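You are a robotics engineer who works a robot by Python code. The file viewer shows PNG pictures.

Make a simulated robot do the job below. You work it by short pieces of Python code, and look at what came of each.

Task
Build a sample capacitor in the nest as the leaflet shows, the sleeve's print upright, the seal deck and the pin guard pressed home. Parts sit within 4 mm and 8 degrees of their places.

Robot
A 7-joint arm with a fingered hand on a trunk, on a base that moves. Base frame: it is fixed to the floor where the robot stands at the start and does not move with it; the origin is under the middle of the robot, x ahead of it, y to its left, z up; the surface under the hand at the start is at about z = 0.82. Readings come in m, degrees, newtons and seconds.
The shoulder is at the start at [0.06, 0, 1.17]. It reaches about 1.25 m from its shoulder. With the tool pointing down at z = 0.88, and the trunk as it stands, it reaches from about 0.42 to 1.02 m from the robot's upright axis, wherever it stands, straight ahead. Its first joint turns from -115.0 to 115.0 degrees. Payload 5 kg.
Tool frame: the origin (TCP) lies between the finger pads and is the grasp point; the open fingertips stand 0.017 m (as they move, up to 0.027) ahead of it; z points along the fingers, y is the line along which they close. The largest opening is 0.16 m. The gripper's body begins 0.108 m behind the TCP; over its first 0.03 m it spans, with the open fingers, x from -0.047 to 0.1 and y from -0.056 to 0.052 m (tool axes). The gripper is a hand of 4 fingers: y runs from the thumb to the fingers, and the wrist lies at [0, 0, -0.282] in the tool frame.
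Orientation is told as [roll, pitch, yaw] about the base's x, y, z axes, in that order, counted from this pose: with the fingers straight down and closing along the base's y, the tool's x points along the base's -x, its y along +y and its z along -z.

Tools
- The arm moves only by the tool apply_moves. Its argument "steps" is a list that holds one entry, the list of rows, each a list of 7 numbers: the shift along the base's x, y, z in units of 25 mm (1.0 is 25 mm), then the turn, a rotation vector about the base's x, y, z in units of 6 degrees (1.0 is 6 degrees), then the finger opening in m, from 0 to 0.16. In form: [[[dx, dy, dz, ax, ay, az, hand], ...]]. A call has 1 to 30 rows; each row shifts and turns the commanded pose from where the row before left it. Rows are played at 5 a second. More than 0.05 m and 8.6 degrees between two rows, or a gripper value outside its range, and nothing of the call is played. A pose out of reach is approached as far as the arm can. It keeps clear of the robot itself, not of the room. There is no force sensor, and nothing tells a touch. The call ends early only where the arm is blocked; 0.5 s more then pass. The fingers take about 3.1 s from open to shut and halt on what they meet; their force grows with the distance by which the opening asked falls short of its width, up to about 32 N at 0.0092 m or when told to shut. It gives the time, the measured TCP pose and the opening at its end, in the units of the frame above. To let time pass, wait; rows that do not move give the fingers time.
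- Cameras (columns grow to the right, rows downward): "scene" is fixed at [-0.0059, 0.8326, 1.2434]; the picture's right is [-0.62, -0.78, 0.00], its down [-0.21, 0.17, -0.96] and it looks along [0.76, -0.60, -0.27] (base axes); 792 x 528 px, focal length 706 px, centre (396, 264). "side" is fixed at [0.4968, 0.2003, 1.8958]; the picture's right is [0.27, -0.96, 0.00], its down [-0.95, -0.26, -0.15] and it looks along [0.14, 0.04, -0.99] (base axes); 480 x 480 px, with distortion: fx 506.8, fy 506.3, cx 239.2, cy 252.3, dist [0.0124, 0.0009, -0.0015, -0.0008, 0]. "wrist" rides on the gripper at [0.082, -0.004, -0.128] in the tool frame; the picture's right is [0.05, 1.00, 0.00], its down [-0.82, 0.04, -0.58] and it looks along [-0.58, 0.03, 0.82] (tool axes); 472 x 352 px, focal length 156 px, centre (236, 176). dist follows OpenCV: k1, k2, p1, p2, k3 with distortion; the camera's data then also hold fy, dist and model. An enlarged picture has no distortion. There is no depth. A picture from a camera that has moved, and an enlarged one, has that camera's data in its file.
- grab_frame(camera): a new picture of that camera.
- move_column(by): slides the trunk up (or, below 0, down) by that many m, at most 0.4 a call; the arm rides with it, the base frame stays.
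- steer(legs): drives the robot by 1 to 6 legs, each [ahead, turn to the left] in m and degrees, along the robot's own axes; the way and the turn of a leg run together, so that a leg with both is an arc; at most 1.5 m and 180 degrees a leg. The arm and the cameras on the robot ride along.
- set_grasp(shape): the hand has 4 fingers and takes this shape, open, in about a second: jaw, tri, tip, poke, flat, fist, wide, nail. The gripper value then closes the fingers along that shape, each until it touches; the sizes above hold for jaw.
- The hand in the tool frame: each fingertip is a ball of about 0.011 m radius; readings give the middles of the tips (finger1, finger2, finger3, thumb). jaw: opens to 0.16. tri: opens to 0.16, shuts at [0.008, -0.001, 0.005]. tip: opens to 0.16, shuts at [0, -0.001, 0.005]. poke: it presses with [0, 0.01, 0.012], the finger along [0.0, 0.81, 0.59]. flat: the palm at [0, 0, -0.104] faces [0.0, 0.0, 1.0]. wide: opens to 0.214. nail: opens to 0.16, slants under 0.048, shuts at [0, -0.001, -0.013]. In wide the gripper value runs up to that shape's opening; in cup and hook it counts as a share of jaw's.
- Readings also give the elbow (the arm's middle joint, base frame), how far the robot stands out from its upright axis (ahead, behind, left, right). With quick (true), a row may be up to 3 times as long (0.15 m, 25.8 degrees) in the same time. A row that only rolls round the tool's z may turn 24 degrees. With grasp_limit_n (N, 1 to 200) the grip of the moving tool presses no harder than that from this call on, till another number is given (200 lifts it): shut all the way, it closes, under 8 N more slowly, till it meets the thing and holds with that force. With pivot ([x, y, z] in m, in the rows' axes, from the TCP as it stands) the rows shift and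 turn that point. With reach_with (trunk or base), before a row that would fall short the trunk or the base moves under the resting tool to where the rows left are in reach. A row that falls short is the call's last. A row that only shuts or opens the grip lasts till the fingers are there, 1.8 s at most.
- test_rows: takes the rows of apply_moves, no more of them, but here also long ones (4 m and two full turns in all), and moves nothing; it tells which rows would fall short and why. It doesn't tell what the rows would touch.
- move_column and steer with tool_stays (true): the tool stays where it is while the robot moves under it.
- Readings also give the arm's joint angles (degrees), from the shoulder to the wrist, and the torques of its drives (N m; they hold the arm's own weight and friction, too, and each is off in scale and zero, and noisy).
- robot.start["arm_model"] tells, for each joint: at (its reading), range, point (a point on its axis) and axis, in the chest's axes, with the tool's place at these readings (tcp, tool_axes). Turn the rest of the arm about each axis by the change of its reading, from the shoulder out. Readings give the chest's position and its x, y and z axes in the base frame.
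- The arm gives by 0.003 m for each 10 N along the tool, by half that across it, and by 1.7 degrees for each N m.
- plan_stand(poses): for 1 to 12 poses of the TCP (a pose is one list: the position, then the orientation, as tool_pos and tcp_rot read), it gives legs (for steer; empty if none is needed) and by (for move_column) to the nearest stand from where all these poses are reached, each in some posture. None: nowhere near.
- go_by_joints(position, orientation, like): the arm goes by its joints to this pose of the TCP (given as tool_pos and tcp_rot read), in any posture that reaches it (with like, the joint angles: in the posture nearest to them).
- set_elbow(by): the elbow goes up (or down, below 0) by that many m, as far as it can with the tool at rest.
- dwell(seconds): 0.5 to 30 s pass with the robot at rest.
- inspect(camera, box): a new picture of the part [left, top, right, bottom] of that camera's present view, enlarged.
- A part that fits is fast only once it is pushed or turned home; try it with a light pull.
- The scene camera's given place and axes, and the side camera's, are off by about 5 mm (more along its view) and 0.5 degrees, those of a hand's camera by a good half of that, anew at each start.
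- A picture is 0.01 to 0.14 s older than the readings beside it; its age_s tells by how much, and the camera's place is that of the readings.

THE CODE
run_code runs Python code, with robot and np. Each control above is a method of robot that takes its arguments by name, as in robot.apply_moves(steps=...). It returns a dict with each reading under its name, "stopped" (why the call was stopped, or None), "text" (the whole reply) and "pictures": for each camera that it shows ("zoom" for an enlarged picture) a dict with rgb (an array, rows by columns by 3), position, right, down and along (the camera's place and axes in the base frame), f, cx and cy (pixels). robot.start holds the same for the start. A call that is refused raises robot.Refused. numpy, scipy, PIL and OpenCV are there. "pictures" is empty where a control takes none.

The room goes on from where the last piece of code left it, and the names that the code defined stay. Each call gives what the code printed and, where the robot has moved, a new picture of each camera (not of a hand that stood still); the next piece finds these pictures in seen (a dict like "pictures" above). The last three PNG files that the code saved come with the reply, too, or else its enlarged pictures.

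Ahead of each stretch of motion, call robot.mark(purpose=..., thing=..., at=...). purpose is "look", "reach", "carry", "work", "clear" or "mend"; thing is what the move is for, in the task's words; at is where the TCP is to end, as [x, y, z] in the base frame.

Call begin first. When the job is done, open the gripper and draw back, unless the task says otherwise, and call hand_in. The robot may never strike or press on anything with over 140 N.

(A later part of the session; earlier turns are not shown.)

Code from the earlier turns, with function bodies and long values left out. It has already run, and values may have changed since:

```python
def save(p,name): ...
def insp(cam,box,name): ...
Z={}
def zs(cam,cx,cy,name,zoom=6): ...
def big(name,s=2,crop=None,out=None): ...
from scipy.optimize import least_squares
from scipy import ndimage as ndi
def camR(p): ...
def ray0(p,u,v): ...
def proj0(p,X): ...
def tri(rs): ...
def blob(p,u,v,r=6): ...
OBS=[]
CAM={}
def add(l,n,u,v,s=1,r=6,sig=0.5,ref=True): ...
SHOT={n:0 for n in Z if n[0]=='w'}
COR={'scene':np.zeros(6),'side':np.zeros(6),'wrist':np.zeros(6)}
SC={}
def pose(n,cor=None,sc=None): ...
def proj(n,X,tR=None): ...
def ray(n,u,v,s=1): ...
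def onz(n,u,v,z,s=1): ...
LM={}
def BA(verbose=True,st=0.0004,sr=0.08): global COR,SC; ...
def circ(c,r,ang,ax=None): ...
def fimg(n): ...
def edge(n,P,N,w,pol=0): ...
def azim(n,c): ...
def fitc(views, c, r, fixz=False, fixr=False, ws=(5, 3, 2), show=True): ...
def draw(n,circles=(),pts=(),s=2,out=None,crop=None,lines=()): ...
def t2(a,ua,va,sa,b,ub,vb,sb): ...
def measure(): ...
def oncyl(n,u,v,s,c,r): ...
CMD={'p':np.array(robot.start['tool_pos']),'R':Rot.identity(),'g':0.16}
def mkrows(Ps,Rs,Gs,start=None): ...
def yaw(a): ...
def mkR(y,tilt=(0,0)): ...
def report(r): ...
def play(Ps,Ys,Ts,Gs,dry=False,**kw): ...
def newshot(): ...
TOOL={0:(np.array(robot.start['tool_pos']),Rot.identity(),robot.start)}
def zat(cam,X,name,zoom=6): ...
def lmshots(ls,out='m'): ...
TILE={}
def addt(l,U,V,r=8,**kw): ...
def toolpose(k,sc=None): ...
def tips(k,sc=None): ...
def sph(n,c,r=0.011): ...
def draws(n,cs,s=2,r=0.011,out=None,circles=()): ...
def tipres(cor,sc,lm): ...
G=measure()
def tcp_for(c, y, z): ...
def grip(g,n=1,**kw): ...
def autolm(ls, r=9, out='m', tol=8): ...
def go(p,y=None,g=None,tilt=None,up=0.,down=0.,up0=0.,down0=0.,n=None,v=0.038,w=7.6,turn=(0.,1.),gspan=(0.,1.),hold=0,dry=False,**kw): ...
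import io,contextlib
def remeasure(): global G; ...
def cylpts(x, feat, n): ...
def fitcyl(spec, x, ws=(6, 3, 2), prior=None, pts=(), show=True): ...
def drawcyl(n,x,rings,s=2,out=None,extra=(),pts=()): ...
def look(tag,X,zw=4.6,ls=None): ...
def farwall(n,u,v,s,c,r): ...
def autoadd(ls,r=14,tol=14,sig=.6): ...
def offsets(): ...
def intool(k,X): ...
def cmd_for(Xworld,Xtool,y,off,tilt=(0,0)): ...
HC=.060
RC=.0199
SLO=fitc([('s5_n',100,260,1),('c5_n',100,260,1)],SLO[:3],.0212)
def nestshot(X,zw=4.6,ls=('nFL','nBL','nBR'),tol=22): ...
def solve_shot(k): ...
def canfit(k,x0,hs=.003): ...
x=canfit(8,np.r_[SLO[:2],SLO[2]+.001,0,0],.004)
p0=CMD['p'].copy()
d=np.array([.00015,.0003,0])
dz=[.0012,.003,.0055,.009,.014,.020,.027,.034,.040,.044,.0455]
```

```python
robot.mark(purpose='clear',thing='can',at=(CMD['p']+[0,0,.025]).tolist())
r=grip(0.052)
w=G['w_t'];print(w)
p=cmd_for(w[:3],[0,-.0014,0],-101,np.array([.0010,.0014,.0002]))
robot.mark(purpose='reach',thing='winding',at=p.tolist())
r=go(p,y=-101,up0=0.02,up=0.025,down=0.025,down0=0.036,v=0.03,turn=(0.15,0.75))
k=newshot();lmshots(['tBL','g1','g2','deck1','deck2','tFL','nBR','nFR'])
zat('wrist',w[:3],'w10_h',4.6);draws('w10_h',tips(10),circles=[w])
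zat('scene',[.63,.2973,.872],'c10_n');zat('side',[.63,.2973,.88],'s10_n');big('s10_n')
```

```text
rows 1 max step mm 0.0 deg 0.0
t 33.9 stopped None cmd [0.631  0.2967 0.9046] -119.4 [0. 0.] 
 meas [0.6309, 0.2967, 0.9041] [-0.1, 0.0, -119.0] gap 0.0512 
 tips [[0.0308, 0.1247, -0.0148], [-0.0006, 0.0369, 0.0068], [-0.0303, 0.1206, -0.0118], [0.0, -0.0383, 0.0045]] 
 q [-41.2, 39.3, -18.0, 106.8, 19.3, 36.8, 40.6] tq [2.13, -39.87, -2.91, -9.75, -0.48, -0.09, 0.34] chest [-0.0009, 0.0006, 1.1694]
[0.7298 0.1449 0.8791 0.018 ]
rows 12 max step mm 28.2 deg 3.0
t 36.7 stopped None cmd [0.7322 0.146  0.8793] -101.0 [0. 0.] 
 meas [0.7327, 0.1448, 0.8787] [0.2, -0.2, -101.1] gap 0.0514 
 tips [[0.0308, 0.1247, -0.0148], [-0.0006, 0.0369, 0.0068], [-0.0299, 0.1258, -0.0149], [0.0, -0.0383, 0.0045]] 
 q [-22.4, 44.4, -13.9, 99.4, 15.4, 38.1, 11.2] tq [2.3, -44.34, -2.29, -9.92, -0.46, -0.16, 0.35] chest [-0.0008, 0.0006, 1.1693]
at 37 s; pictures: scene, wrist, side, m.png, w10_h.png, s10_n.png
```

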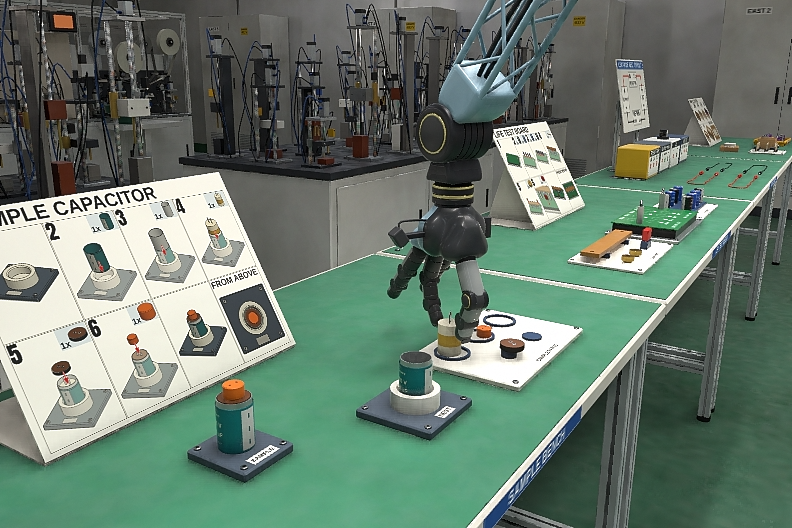

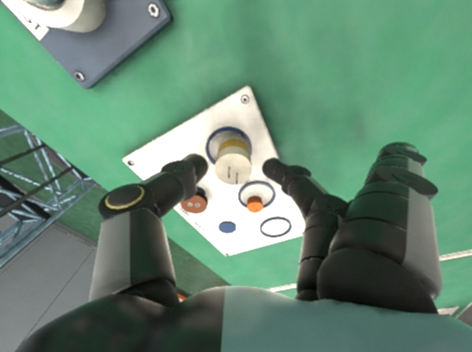

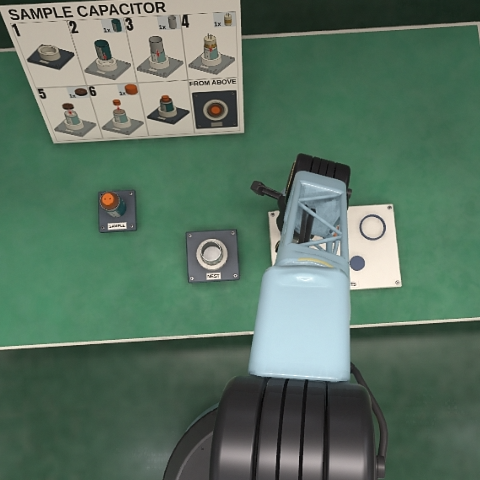

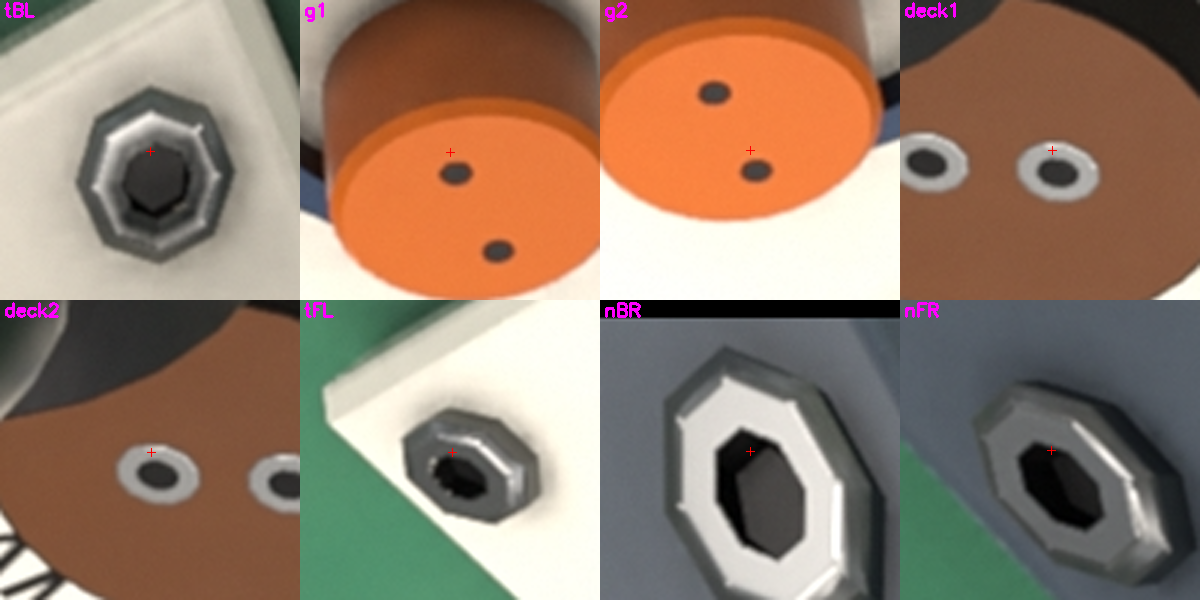

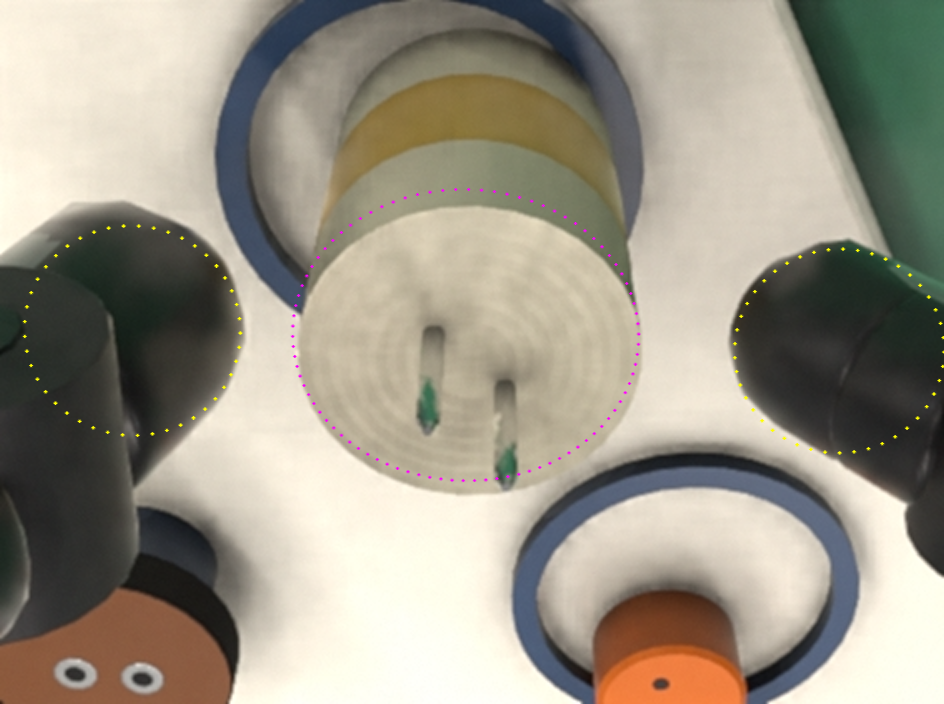

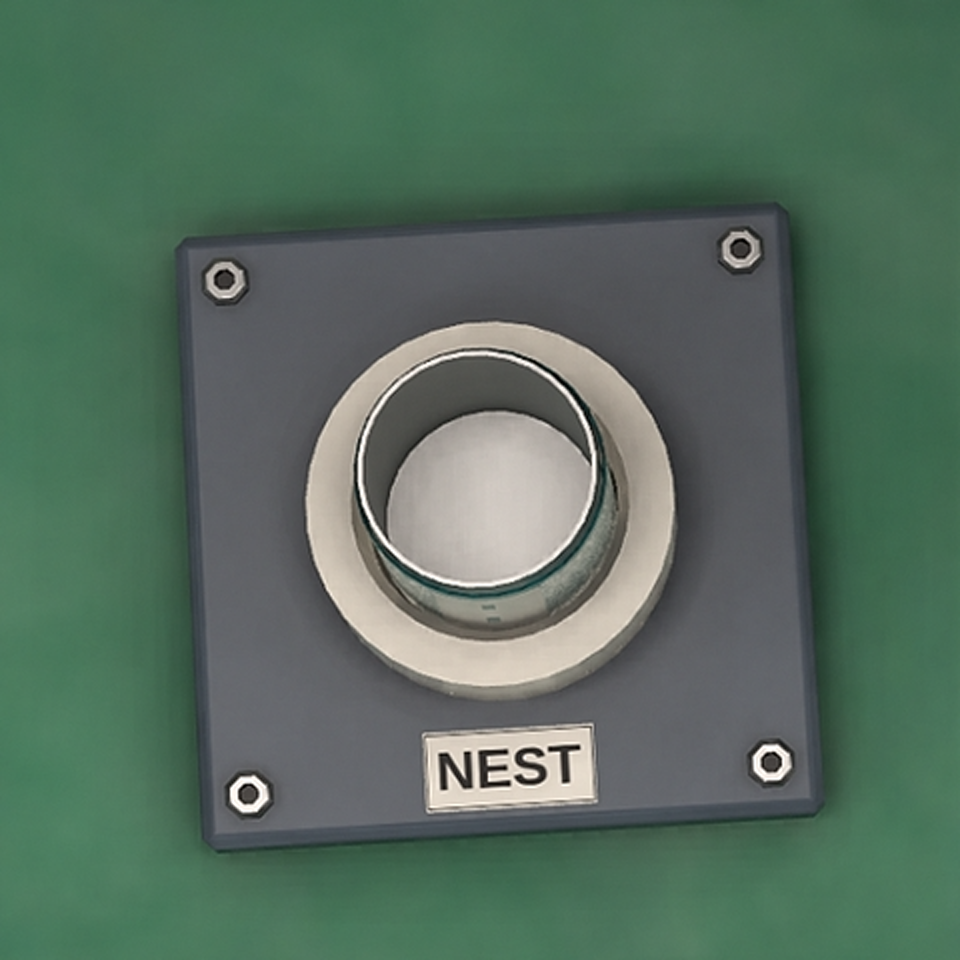

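```python
addt('tBL',156,181,ref=False,sig=1);addt('g1',456,173,9);addt('g2',756,170,9);addt('deck1',1058,172,11);addt('deck2',158,475,11);addt('tFL',461,476,ref=False,sig=1);addt('nBR',761,494,ref=False,sig=1);addt('nFR',1060,485,ref=False,sig=1)
BA(verbose=False,st=0.0012);remeasure();offsets();print(COR)
w=fitc([('w10_h',0,360,0),('cA',-80,260,-1)],G['w_t'][:3],G['w_t'][3]);print(G['w_t'],'in tool',intool(10,w[:3])*1e3)
b1=onz('w10_h',434,335,w[2],2);b2=onz('w10_h',505,389,w[2],2);v=b2-b1;print('pins',np.linalg.norm(v),np.degrees(np.arctan2(v[1],v[0])),(b1+b2)/2-w[:3])
v=LM['pin2']-LM['pin1'];print(np.degrees(np.arctan2(v[1],v[0])),LM['pin1'],LM['pin2'])
CANI=fitc([('s10_n',0,360,1),('c10_n',-70,70,1)],np.r_[G['nest_o'][:2],.896],.019)
CANO=fitc([('s10_n',0,360,-1),('c10_n',100,260,0)],CANI[:3],.0199)
print((CANI[:3]-G['nest_o'][:3])*1e3,(CANO[:3]-G['nest_o'][:3])*1e3)
draw('c10_n',[CANO],s=1.5)
```

```text
0 real-cmd mm [-0.8944 -1.3143  0.3922] real-read [-0.8944 -1.3143  0.3922] rot err [-0.0053 -0.0122  0.0135]
1 real-cmd mm [-1.9251 -2.4786  0.4165] real-read [-0.8251 -1.5786  1.1165] rot err [ 0.1373  0.0242 -0.22  ]
2 real-cmd mm [-1.4429 -1.1485 -0.0606] real-read [-0.9043  0.1341  2.1394] rot err [ 0.1086 -0.0164 -0.2161]
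3 real-cmd mm [-1.0996 -2.7933  0.1284] real-read [ 1.3741 -1.6456  2.1284] rot err [0.0643 0.0136 0.1488]
4 real-cmd mm [-0.7834 -2.5373  2.8928] real-read [ 1.6403 -1.8396  1.1928] rot err [ 0.1785 -0.0669  0.2127]
5 real-cmd mm [-1.2216 -1.2878  0.5877] real-read [-0.9271 -1.668   2.5969] rot err [0.0706 0.1181 0.2094]
6 real-cmd mm [-1.0962 -1.306  -0.141 ] real-read [ 0.0781 -0.4422  1.1657] rot err [0.0844 0.0574 0.2165]
7 real-cmd mm [-0.1417 -1.2044  0.2937] real-read [ 1.7553 -1.579   0.9062] rot err [-0.0315  0.0497  0.1993]
8 real-cmd mm [-0.427  -1.7406 -0.0641] real-read [ 0.2701 -0.8152  0.2484] rot err [ 0.0683 -0.0138  0.2262]
9 real-cmd mm [-0.7059 -2.6526  0.2003] real-read [-0.2589 -2.3272  0.7127] rot err [0.0457 0.0658 0.2365]
10 real-cmd mm [ 0.3086 -1.9514  1.2563] real-read [-0.169  -0.7557  1.8509] rot err [-0.2    -0.015  -0.0371]
{'scene': array([-0.0007, -0.003 ,  0.0062,  0.003 ,  0.0023, -0.0068]), 'side': array([ 0.0006,  0.0012,  0.0004,  0.0002, -0.001 , -0.0004]), 'wrist': array([ 0.0014, -0.0014,  0.0034, -0.0013, -0.0044,  0.0048])}
c [0.7297 0.1446 0.8793] dia 35.86 med res 0.20 235
[0.7297 0.1446 0.8794 0.018 ] in tool [-0.0301 -2.8766  1.2339]
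pins 0.009961767330202763 -51.07910523703316 [-0.     -0.0002  0.    ]
-52.57099686270882 [0.7265 0.1488 0.8961] [0.7325 0.1409 0.8965]
c [0.6287 0.296  0.8962] dia 38.06 med res 0.09 169
c [0.6287 0.296  0.8961] dia 39.81 med res 0.12 176
[-0.3021 -0.2209 41.9138] [-0.3292 -0.2577 41.7782]
at 37 s; pictures: c10_n.png
```

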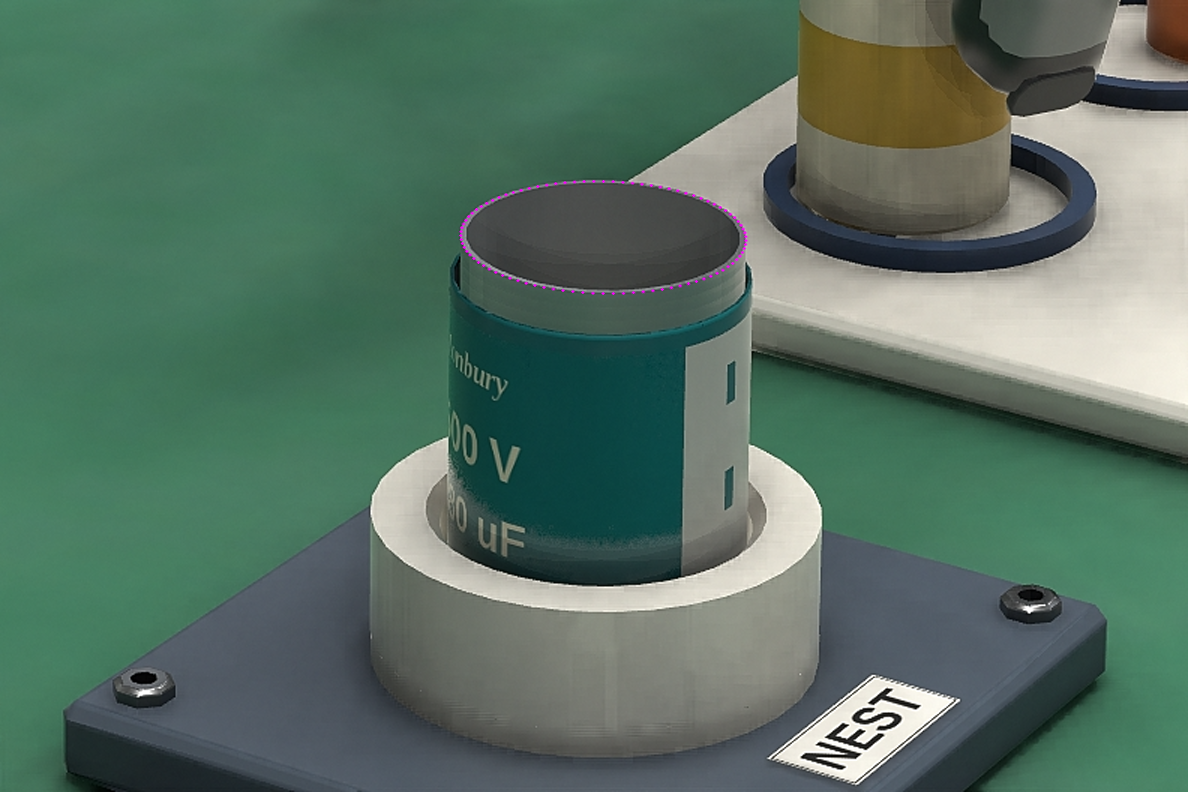

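```python
t,R=toolpose(10);e=intool(10,w[:3])-[0,-.0014,0.0002];d=R@e;print(d*1e3)
p=CMD['p']+d
robot.mark(purpose='reach',thing='winding',at=p.tolist())
r=play([p,p],[CMD['yaw']]*2,[CMD['tilt']]*2,[0.046,0.0],grasp_limit_n=8)
k=nestshot(w[:3],ls=('tBL','g1','g2','deck1','deck2'))
w2=fitc([('w11_s',-60,60,0),('w11_s',120,240,0)],w[:3],w[3],fixz=True);wi=intool(11,w2[:3]);print('in tool',wi*1e3)
zat('scene',w[:3]-[0,0,.015],'c11_s');draw('c11_s',[G['w_t'],G['w_b']],s=1.5);draws('w11_s',tips(11),circles=[w2])
```

```text
[-1.4548  0.2495 -1.0351]
rows 2 max step mm 1.8 deg 0.0
t 38.6 stopped None cmd [0.7308 0.1462 0.8783] -101.0 [0. 0.] 
 meas [0.7302, 0.1433, 0.8785] [0.2, -0.2, -101.1] gap 0.0317 
 tips [[0.03, 0.1102, -0.003], [0.0, 0.0251, 0.0058], [-0.0302, 0.1125, -0.0052], [0.0003, -0.0289, 0.0041]] 
 q [-22.3, 44.4, -13.8, 99.6, 15.5, 37.8, 11.1] tq [2.23, -43.91, -2.52, -10.17, -0.5, -0.12, 0.32] chest [-0.0008, 0.0005, 1.1693]
tBL shift -0.8 6.7 dia 4.62
g1 shift -1.7 2.6 dia 2.61
g2 shift -1.5 2.5 dia 2.6
deck1 shift -1.7 2.8 dia 3.09
deck2 shift -1.8 2.8 dia 3.11
shot 11 res [-0.7 -0.8 -0.4  0.6 -0.7  0.6  0.9  0.   1.2 -0.1] real-cmd [ 0.5973 -1.8598  1.1126]
c [0.7299 0.1447 0.8793] dia 36.01 med res 0.13 81
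in tool [ 0.0054 -1.5196  0.0548]
at 39 s; pictures: scene, wrist, side, m.png, c11_s.png, w11_s.png
```

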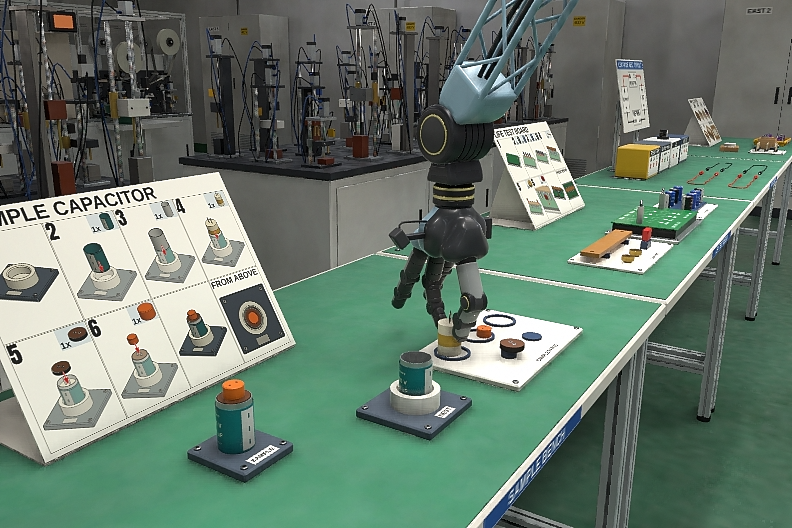

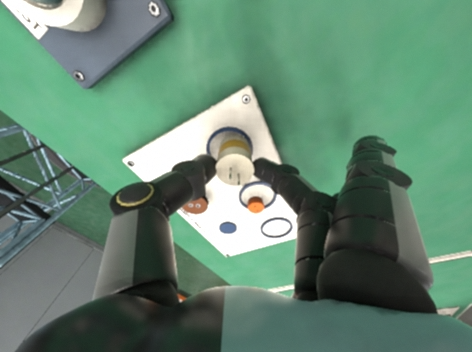

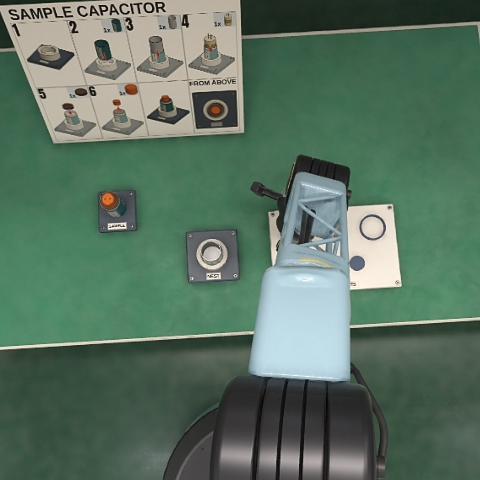

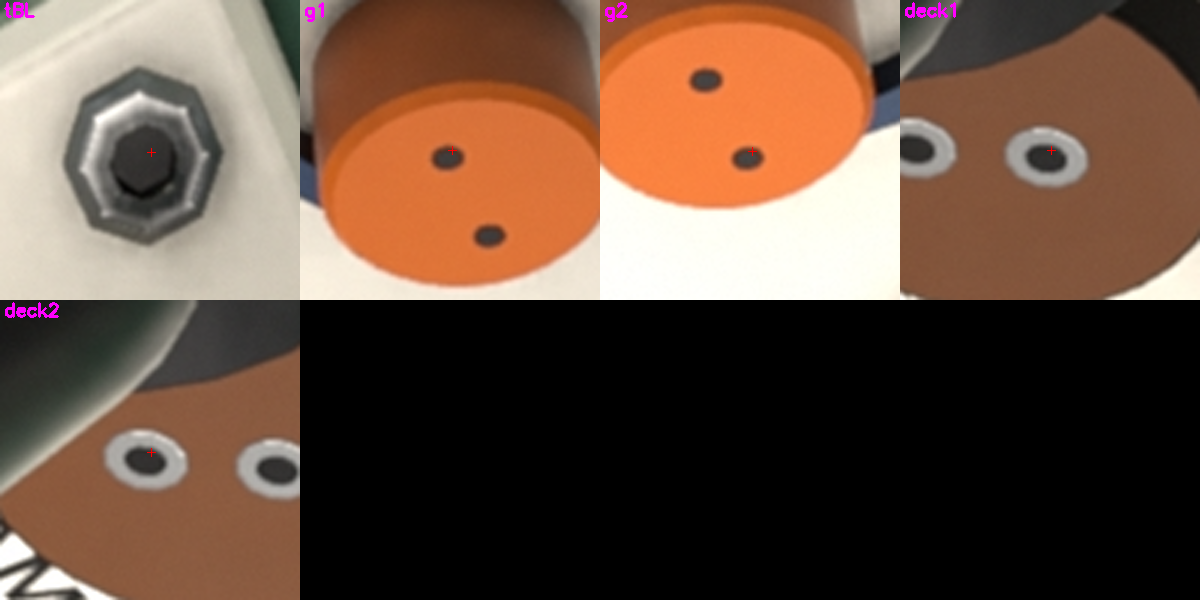

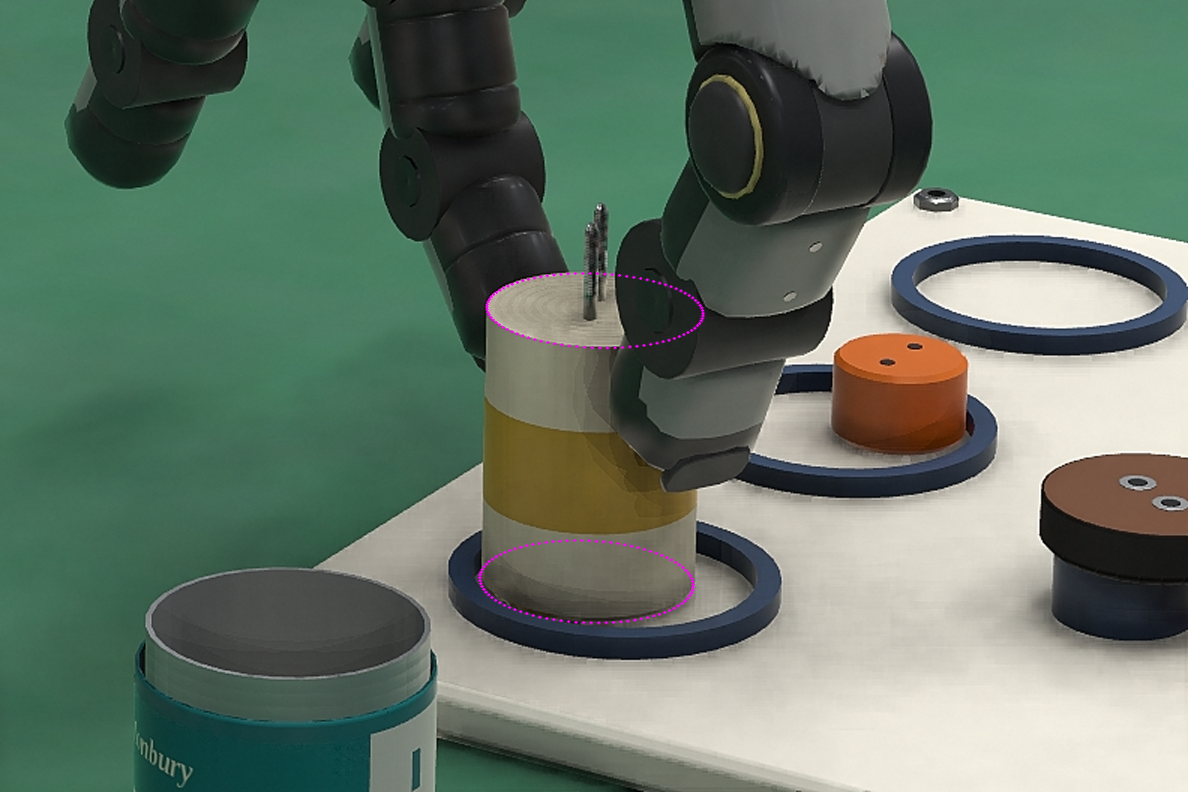

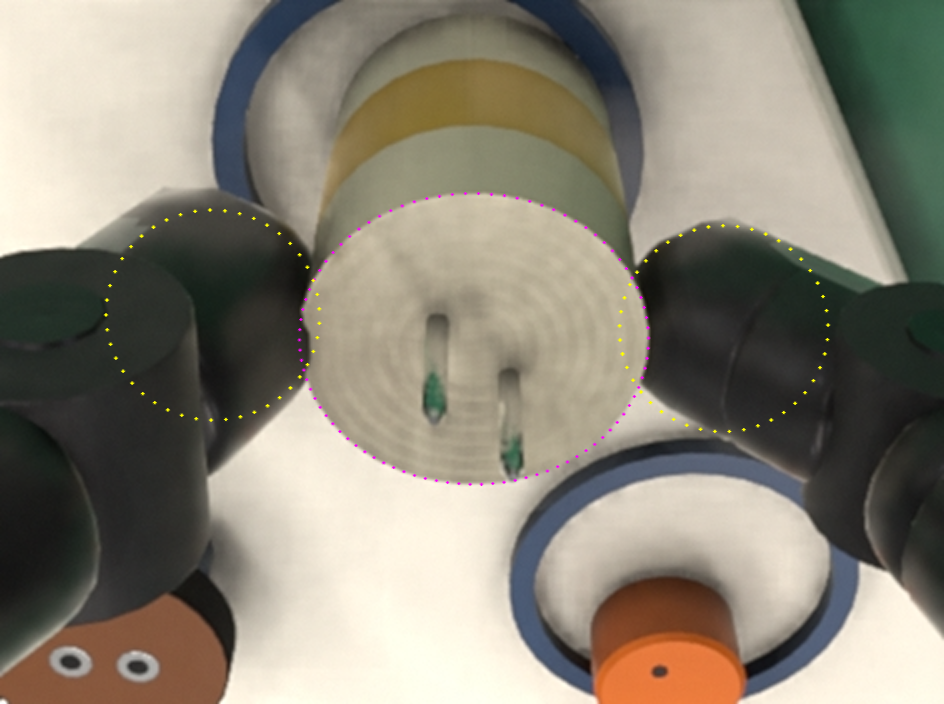

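```python
OBS[:]=[o for o in OBS if o[1]!='w11_tBL']
HW=.0487;RW=.01795
pn=cmd_for(CANI[:3]+[0,0,HW+.003],wi,-120.1,np.array([.0004,.0017,0.]));print(pn)
robot.mark(purpose='carry',thing='winding',at=(pn-[0,0,.037]).tolist())
r=go(pn,y=-120.1,up0=0.03,up=0.07,down=0.025,down0=0.005,v=0.028,turn=(0.15,0.85))
k=nestshot(CANI[:3]+[0,0,.028]);zat('scene',CANI[:3]+[0,0,.02],'c12_s')
def wfit(k,x0,hs=.002):
    c,w='c%d_s'%k,'w%d_s'%k
    return fitcyl([(c,'s',hs,.046,RW,-1,0),(c,'s',hs,.012,RW,1,0),(c,'c',HW,RW,225,300,0),(w,'c',HW,RW,-60,60,0),(w,'c',HW,RW,120,240,0),(w,'s',.010,.036,RW,1,0),(w,'s',.010,.036,RW,-1,0)],x0,ws=(8,5,3,2))
x=wfit(12,np.r_[CANI[:2],CANI[2]+.003,0,0])
drawcyl('c12_s',x,[(0,RW),(HW,RW)],1.5,extra=[CANI]);drawcyl('w12_s',x,[(0,RW),(HW,RW)],2,extra=[CANI])
print('offset mm',(x[:3]-CANI[:3])*1e3,'top',(cylpts(x,('c',HW,0,np.zeros(1)),'c12_s')[0]-CANI[:3])*1e3)
```

```text
[0.6304 0.2969 0.948 ]
rows 13 max step mm 26.4 deg 2.5
t 41.7 stopped None cmd [0.6304 0.2969 0.948 ] -120.1 [0. 0.] 
 meas [0.629, 0.2951, 0.9471] [0.1, -0.2, -120.3] gap 0.0313 
 tips [[0.0304, 0.0986, 0.0037], [0.0, 0.0251, 0.0058], [-0.03, 0.0945, 0.0043], [0.0003, -0.0289, 0.0041]] 
 q [-43.0, 35.7, -20.1, 106.6, 17.7, 40.8, 43.0] tq [1.97, -38.53, -3.23, -11.0, -0.47, -0.05, 0.28] chest [-0.0009, 0.0005, 1.1689]
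nFL shift -4.6 0.2 dia 3.58
nBL shift -3.0 1.4 dia 3.6
nBR shift -3.7 3.0 dia 3.55
shot 12 res [ 0.6  0.9 -0.8 -0.   0.4 -0.9] real-cmd [-1.1222 -3.063   0.3532]
bottom [0.6278 0.295  0.8999] tilt deg [0.0546 0.2493]
  res [(44, -0.01, 0.11), (10, 0.1, 0.07), (25, -0.02, 0.22), (40, -0.02, 0.12), (40, -0.06, 0.1), (25, 0.02, 0.29), (25, -0.04, 0.36)]
offset mm [-0.9724 -0.9901  3.6577] top [-0.7605 -1.0365 52.3572]
at 42 s; pictures: scene, wrist, side, m.png, c12_s.png, w12_s.png
```

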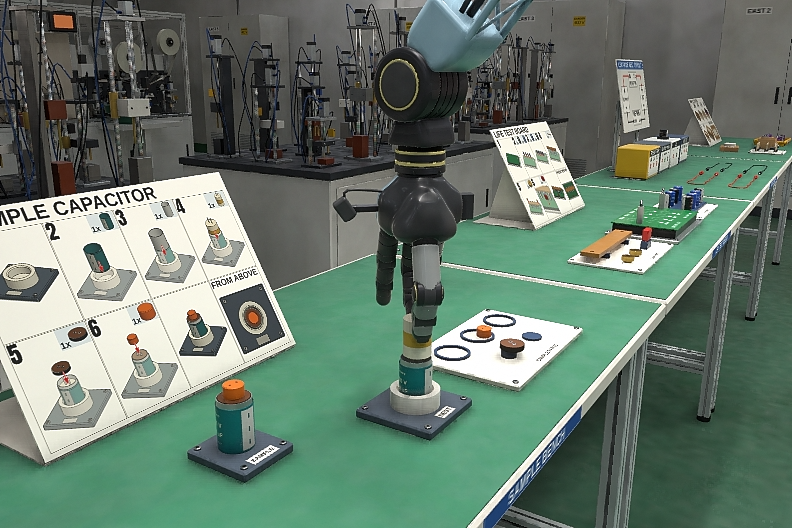

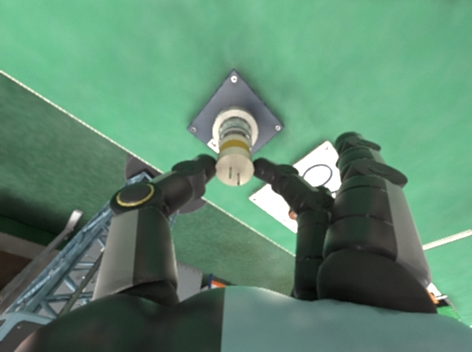

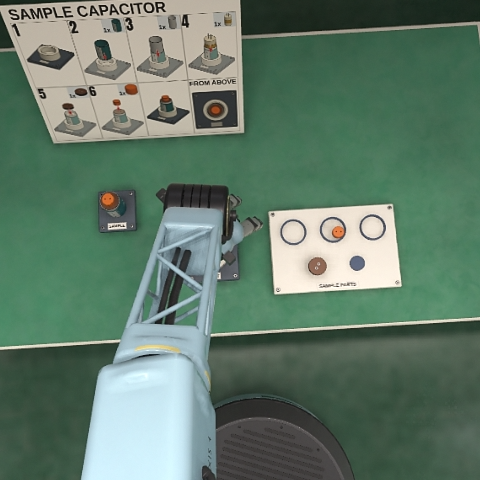

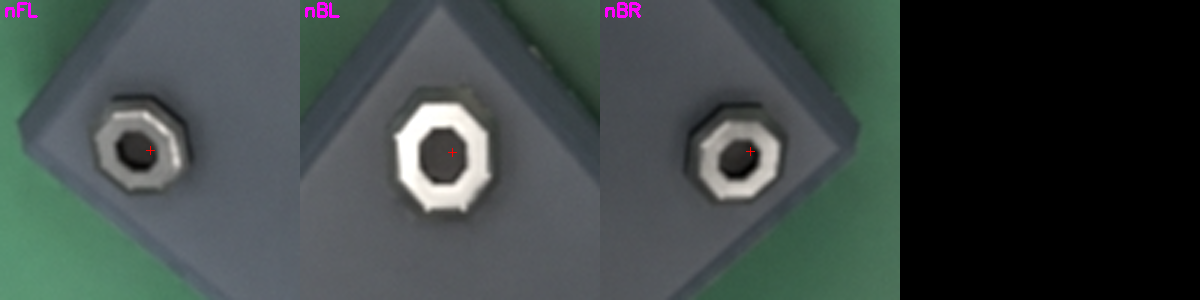

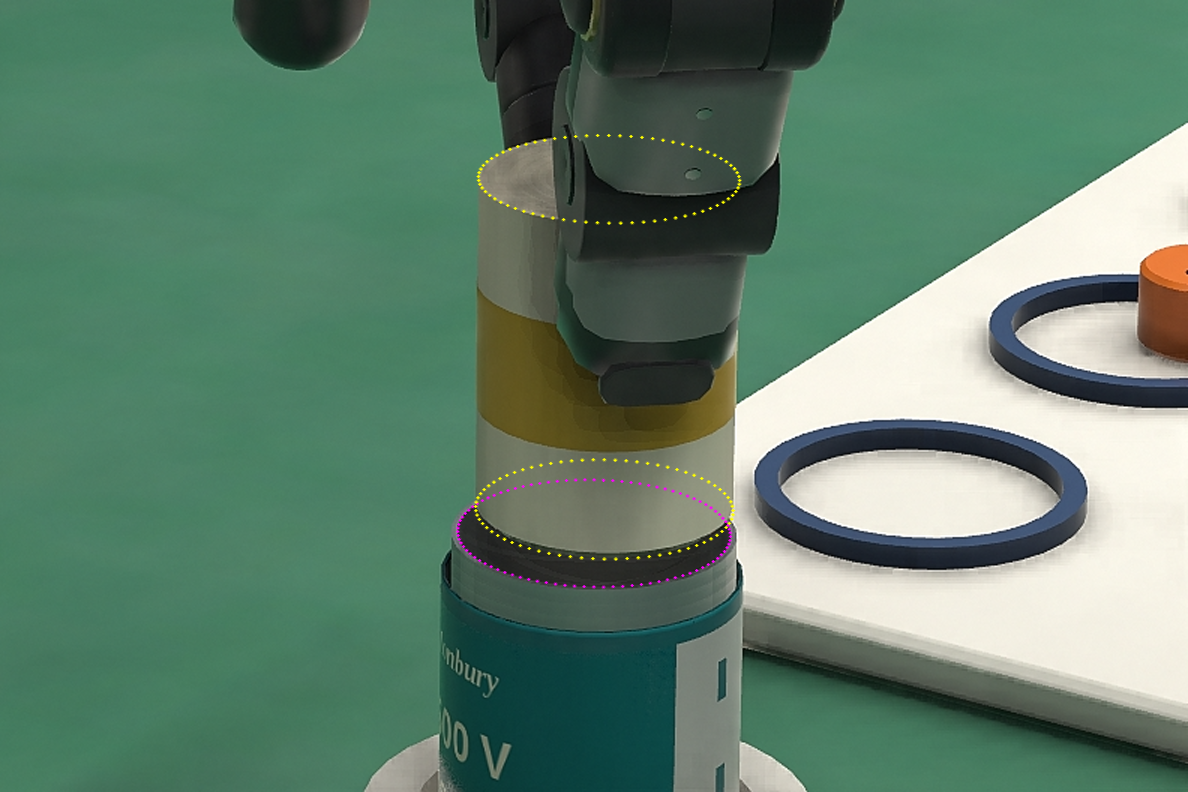

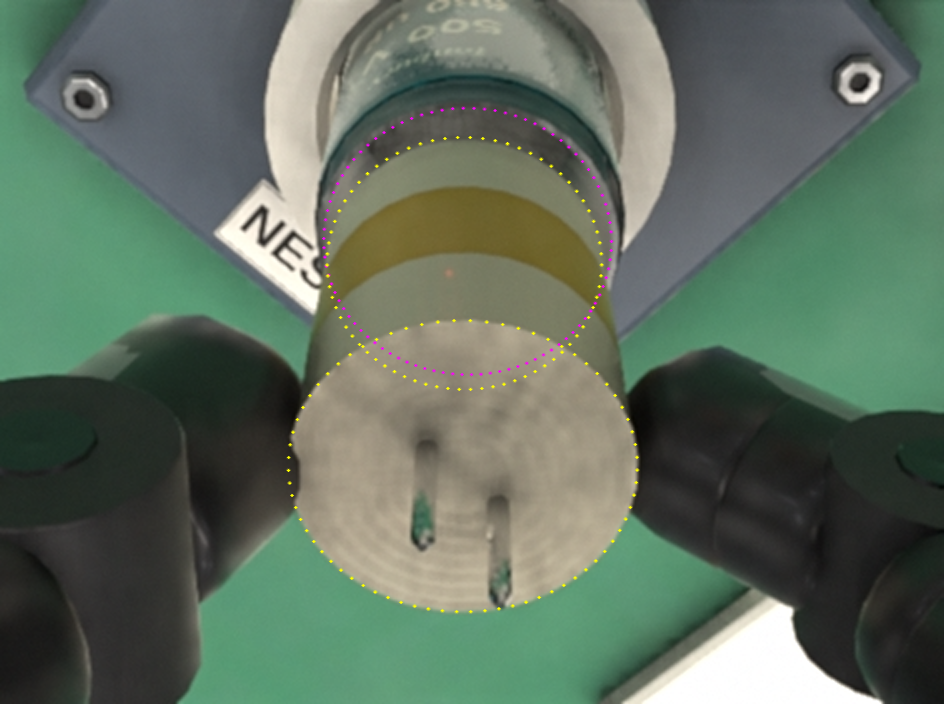

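```python
p0=CMD['p'].copy();d=np.array([.00095,.0011,0])
dz=[.0006,.0018,.0035,.006,.010,.016,.023,.030,.0345,.0366];fx=[.7,1,1,1,1,1,1,1,1,1]
robot.mark(purpose='carry',thing='winding',at=(p0+d-[0,0,dz[-1]]).tolist())
r=play([p0+d*f-[0,0,z] for z,f in zip(dz,fx)],[CMD['yaw']]*len(dz),[CMD['tilt']]*len(dz),[0.]*len(dz))
k=nestshot(CANI[:3]+[0,0,.01]);zat('scene',CANI[:3]+[0,0,-.005],'c13_s');draw('c13_s',[CANI],s=1.5);draws('w13_s',tips(13),circles=[CANI])
w3=fitc([('w13_s',-60,60,0),('w13_s',120,240,0)],toolpose(13)[0]+toolpose(13)[1]@wi,RW,fixr=True);print('in tool',intool(13,w3[:3])*1e3,(w3[:3]-CANI[:3])*1e3)
```

```text
rows 10 max step mm 7.0 deg 0.0
t 44.0 stopped None cmd [0.6314 0.298  0.9114] -120.1 [0. 0.] 
 meas [0.6301, 0.2974, 0.9101] [0.1, -0.2, -120.3] gap 0.0313 
 tips [[0.0304, 0.0986, 0.0037], [0.0, 0.0251, 0.0058], [-0.03, 0.0945, 0.0043], [0.0003, -0.0289, 0.0041]] 
 q [-41.9, 38.9, -18.7, 106.5, 19.0, 37.7, 42.1] tq [2.55, -40.77, -3.07, -9.47, -0.41, -0.14, 0.3] chest [-0.0008, 0.0006, 1.1689]
nFL shift 6.2 3.6 dia 3.55
nBL shift 5.1 7.1 dia 3.61
nBR shift 2.0 3.1 dia 3.63
shot 13 res [ 0.  -0.2 -0.1 -0.1  0.1  0.3] real-cmd [ 0.3007 -2.0436  0.5435]
c [0.6304 0.2972 0.9124] dia 35.90 med res 0.11 82
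in tool [ 0.4032 -1.7247 -0.4735] [ 1.6759  1.2072 16.1704]
at 44 s; pictures: scene, wrist, side, m.png, c13_s.png, w13_s.png
```

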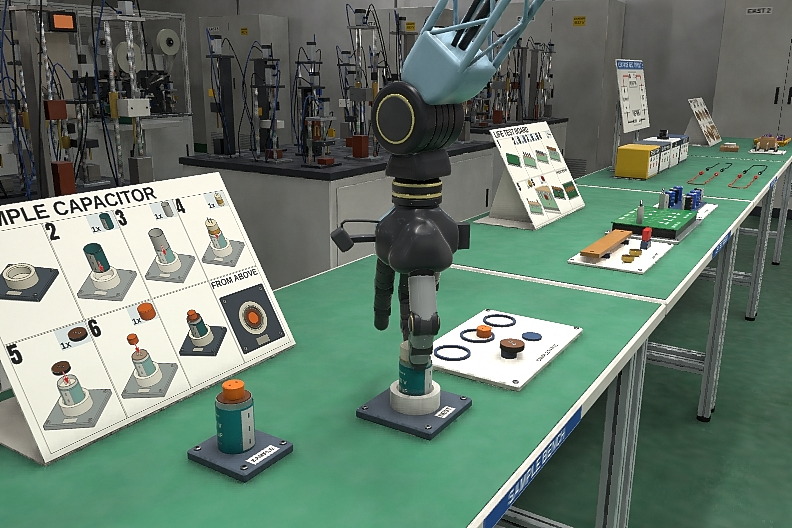

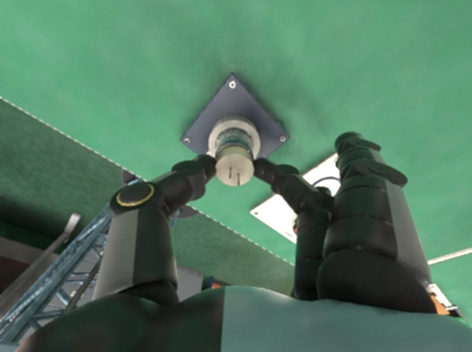

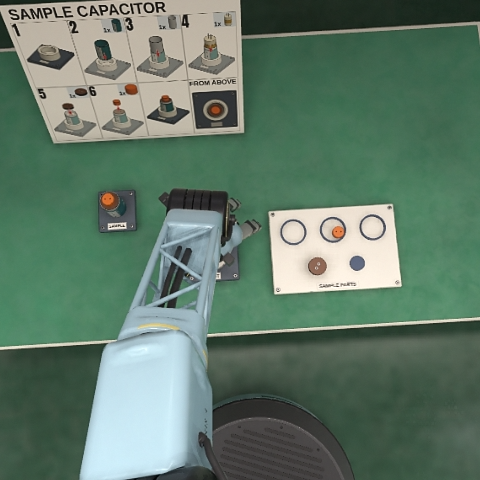

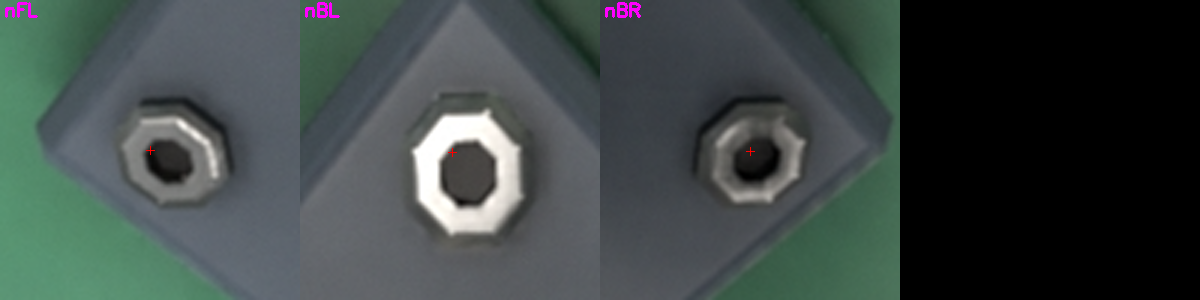

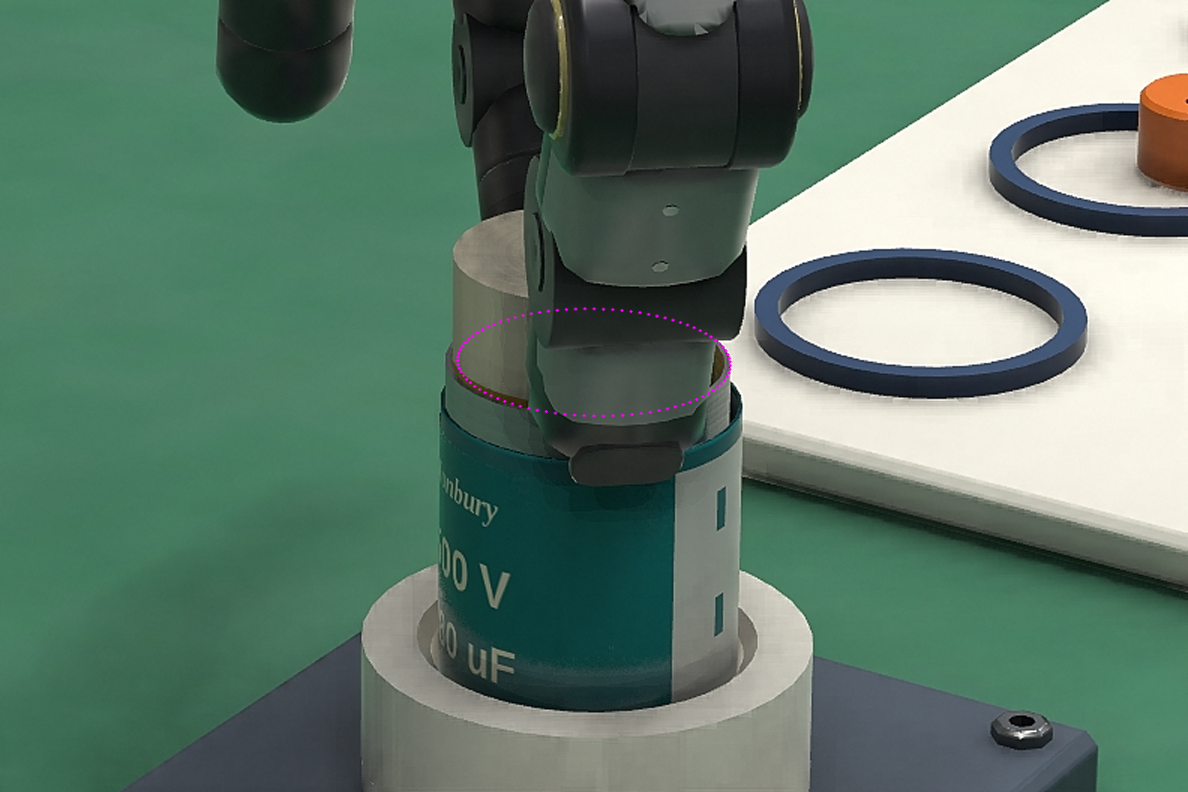

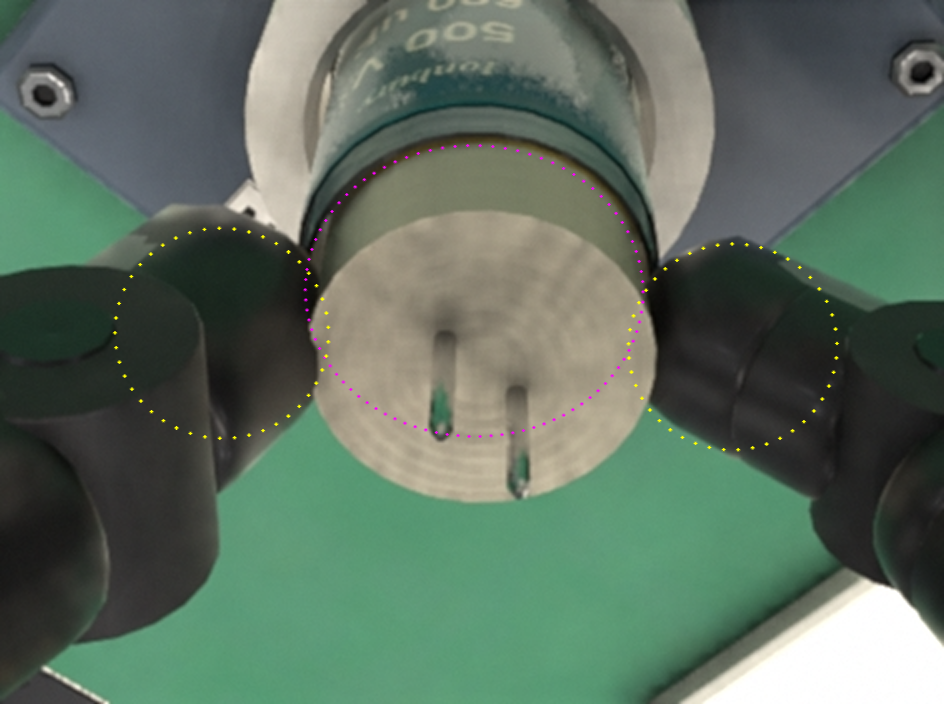

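```python
p=CMD['p']+[-.0007,-.0005,0]
robot.mark(purpose='clear',thing='winding',at=(p+[0,0,.025]).tolist())
r=play([p,p,p],[CMD['yaw']]*3,[CMD['tilt']]*3,[0.,0.,0.046])
zat('scene',CANI[:3]+[0,0,-.005],'c13b');draw('c13b',[CANI],s=1.5)
k=nestshot(CANI[:3]+[0,0,.0]);big('w14_s')
dk=(LM['deck1']+LM['deck2'])/2;v=LM['deck1']-LM['deck2'];print(dk,G['d_t'],G['d_b'],np.degrees(np.arctan2(v[1],v[0])))
```

```text
rows 3 max step mm 0.9 deg 0.0
t 45.8 stopped None cmd [0.6307 0.2975 0.9114] -120.1 [0. 0.] 
 meas [0.6301, 0.2961, 0.9113] [0.1, -0.2, -120.3] gap 0.0453 
 tips [[0.0297, 0.1214, -0.0127], [0.0, 0.033, 0.0067], [-0.0303, 0.123, -0.0124], [-0.0001, -0.0356, 0.0041]] 
 q [-41.8, 38.8, -18.7, 106.7, 19.0, 37.6, 42.1] tq [2.06, -39.73, -2.98, -9.84, -0.53, -0.08, 0.33] chest [-0.0009, 0.0006, 1.1689]
nFL shift -0.8 -0.0 dia 3.55
nBL shift 0.1 0.3 dia 3.63
nBR shift -0.2 1.1 dia 3.55
shot 14 res [ 0.2  0.4 -0.3 -0.   0.1 -0.4] real-cmd [ 0.0477 -2.4695  0.398 ]
[0.6637 0.0782 0.8517] [0.6637 0.0782 0.8513 0.0187] [0.6639 0.0781 0.8432 0.0187] -14.467049361112105
at 46 s; pictures: scene, wrist, side, c13b.png, m.png, w14_s.png
```

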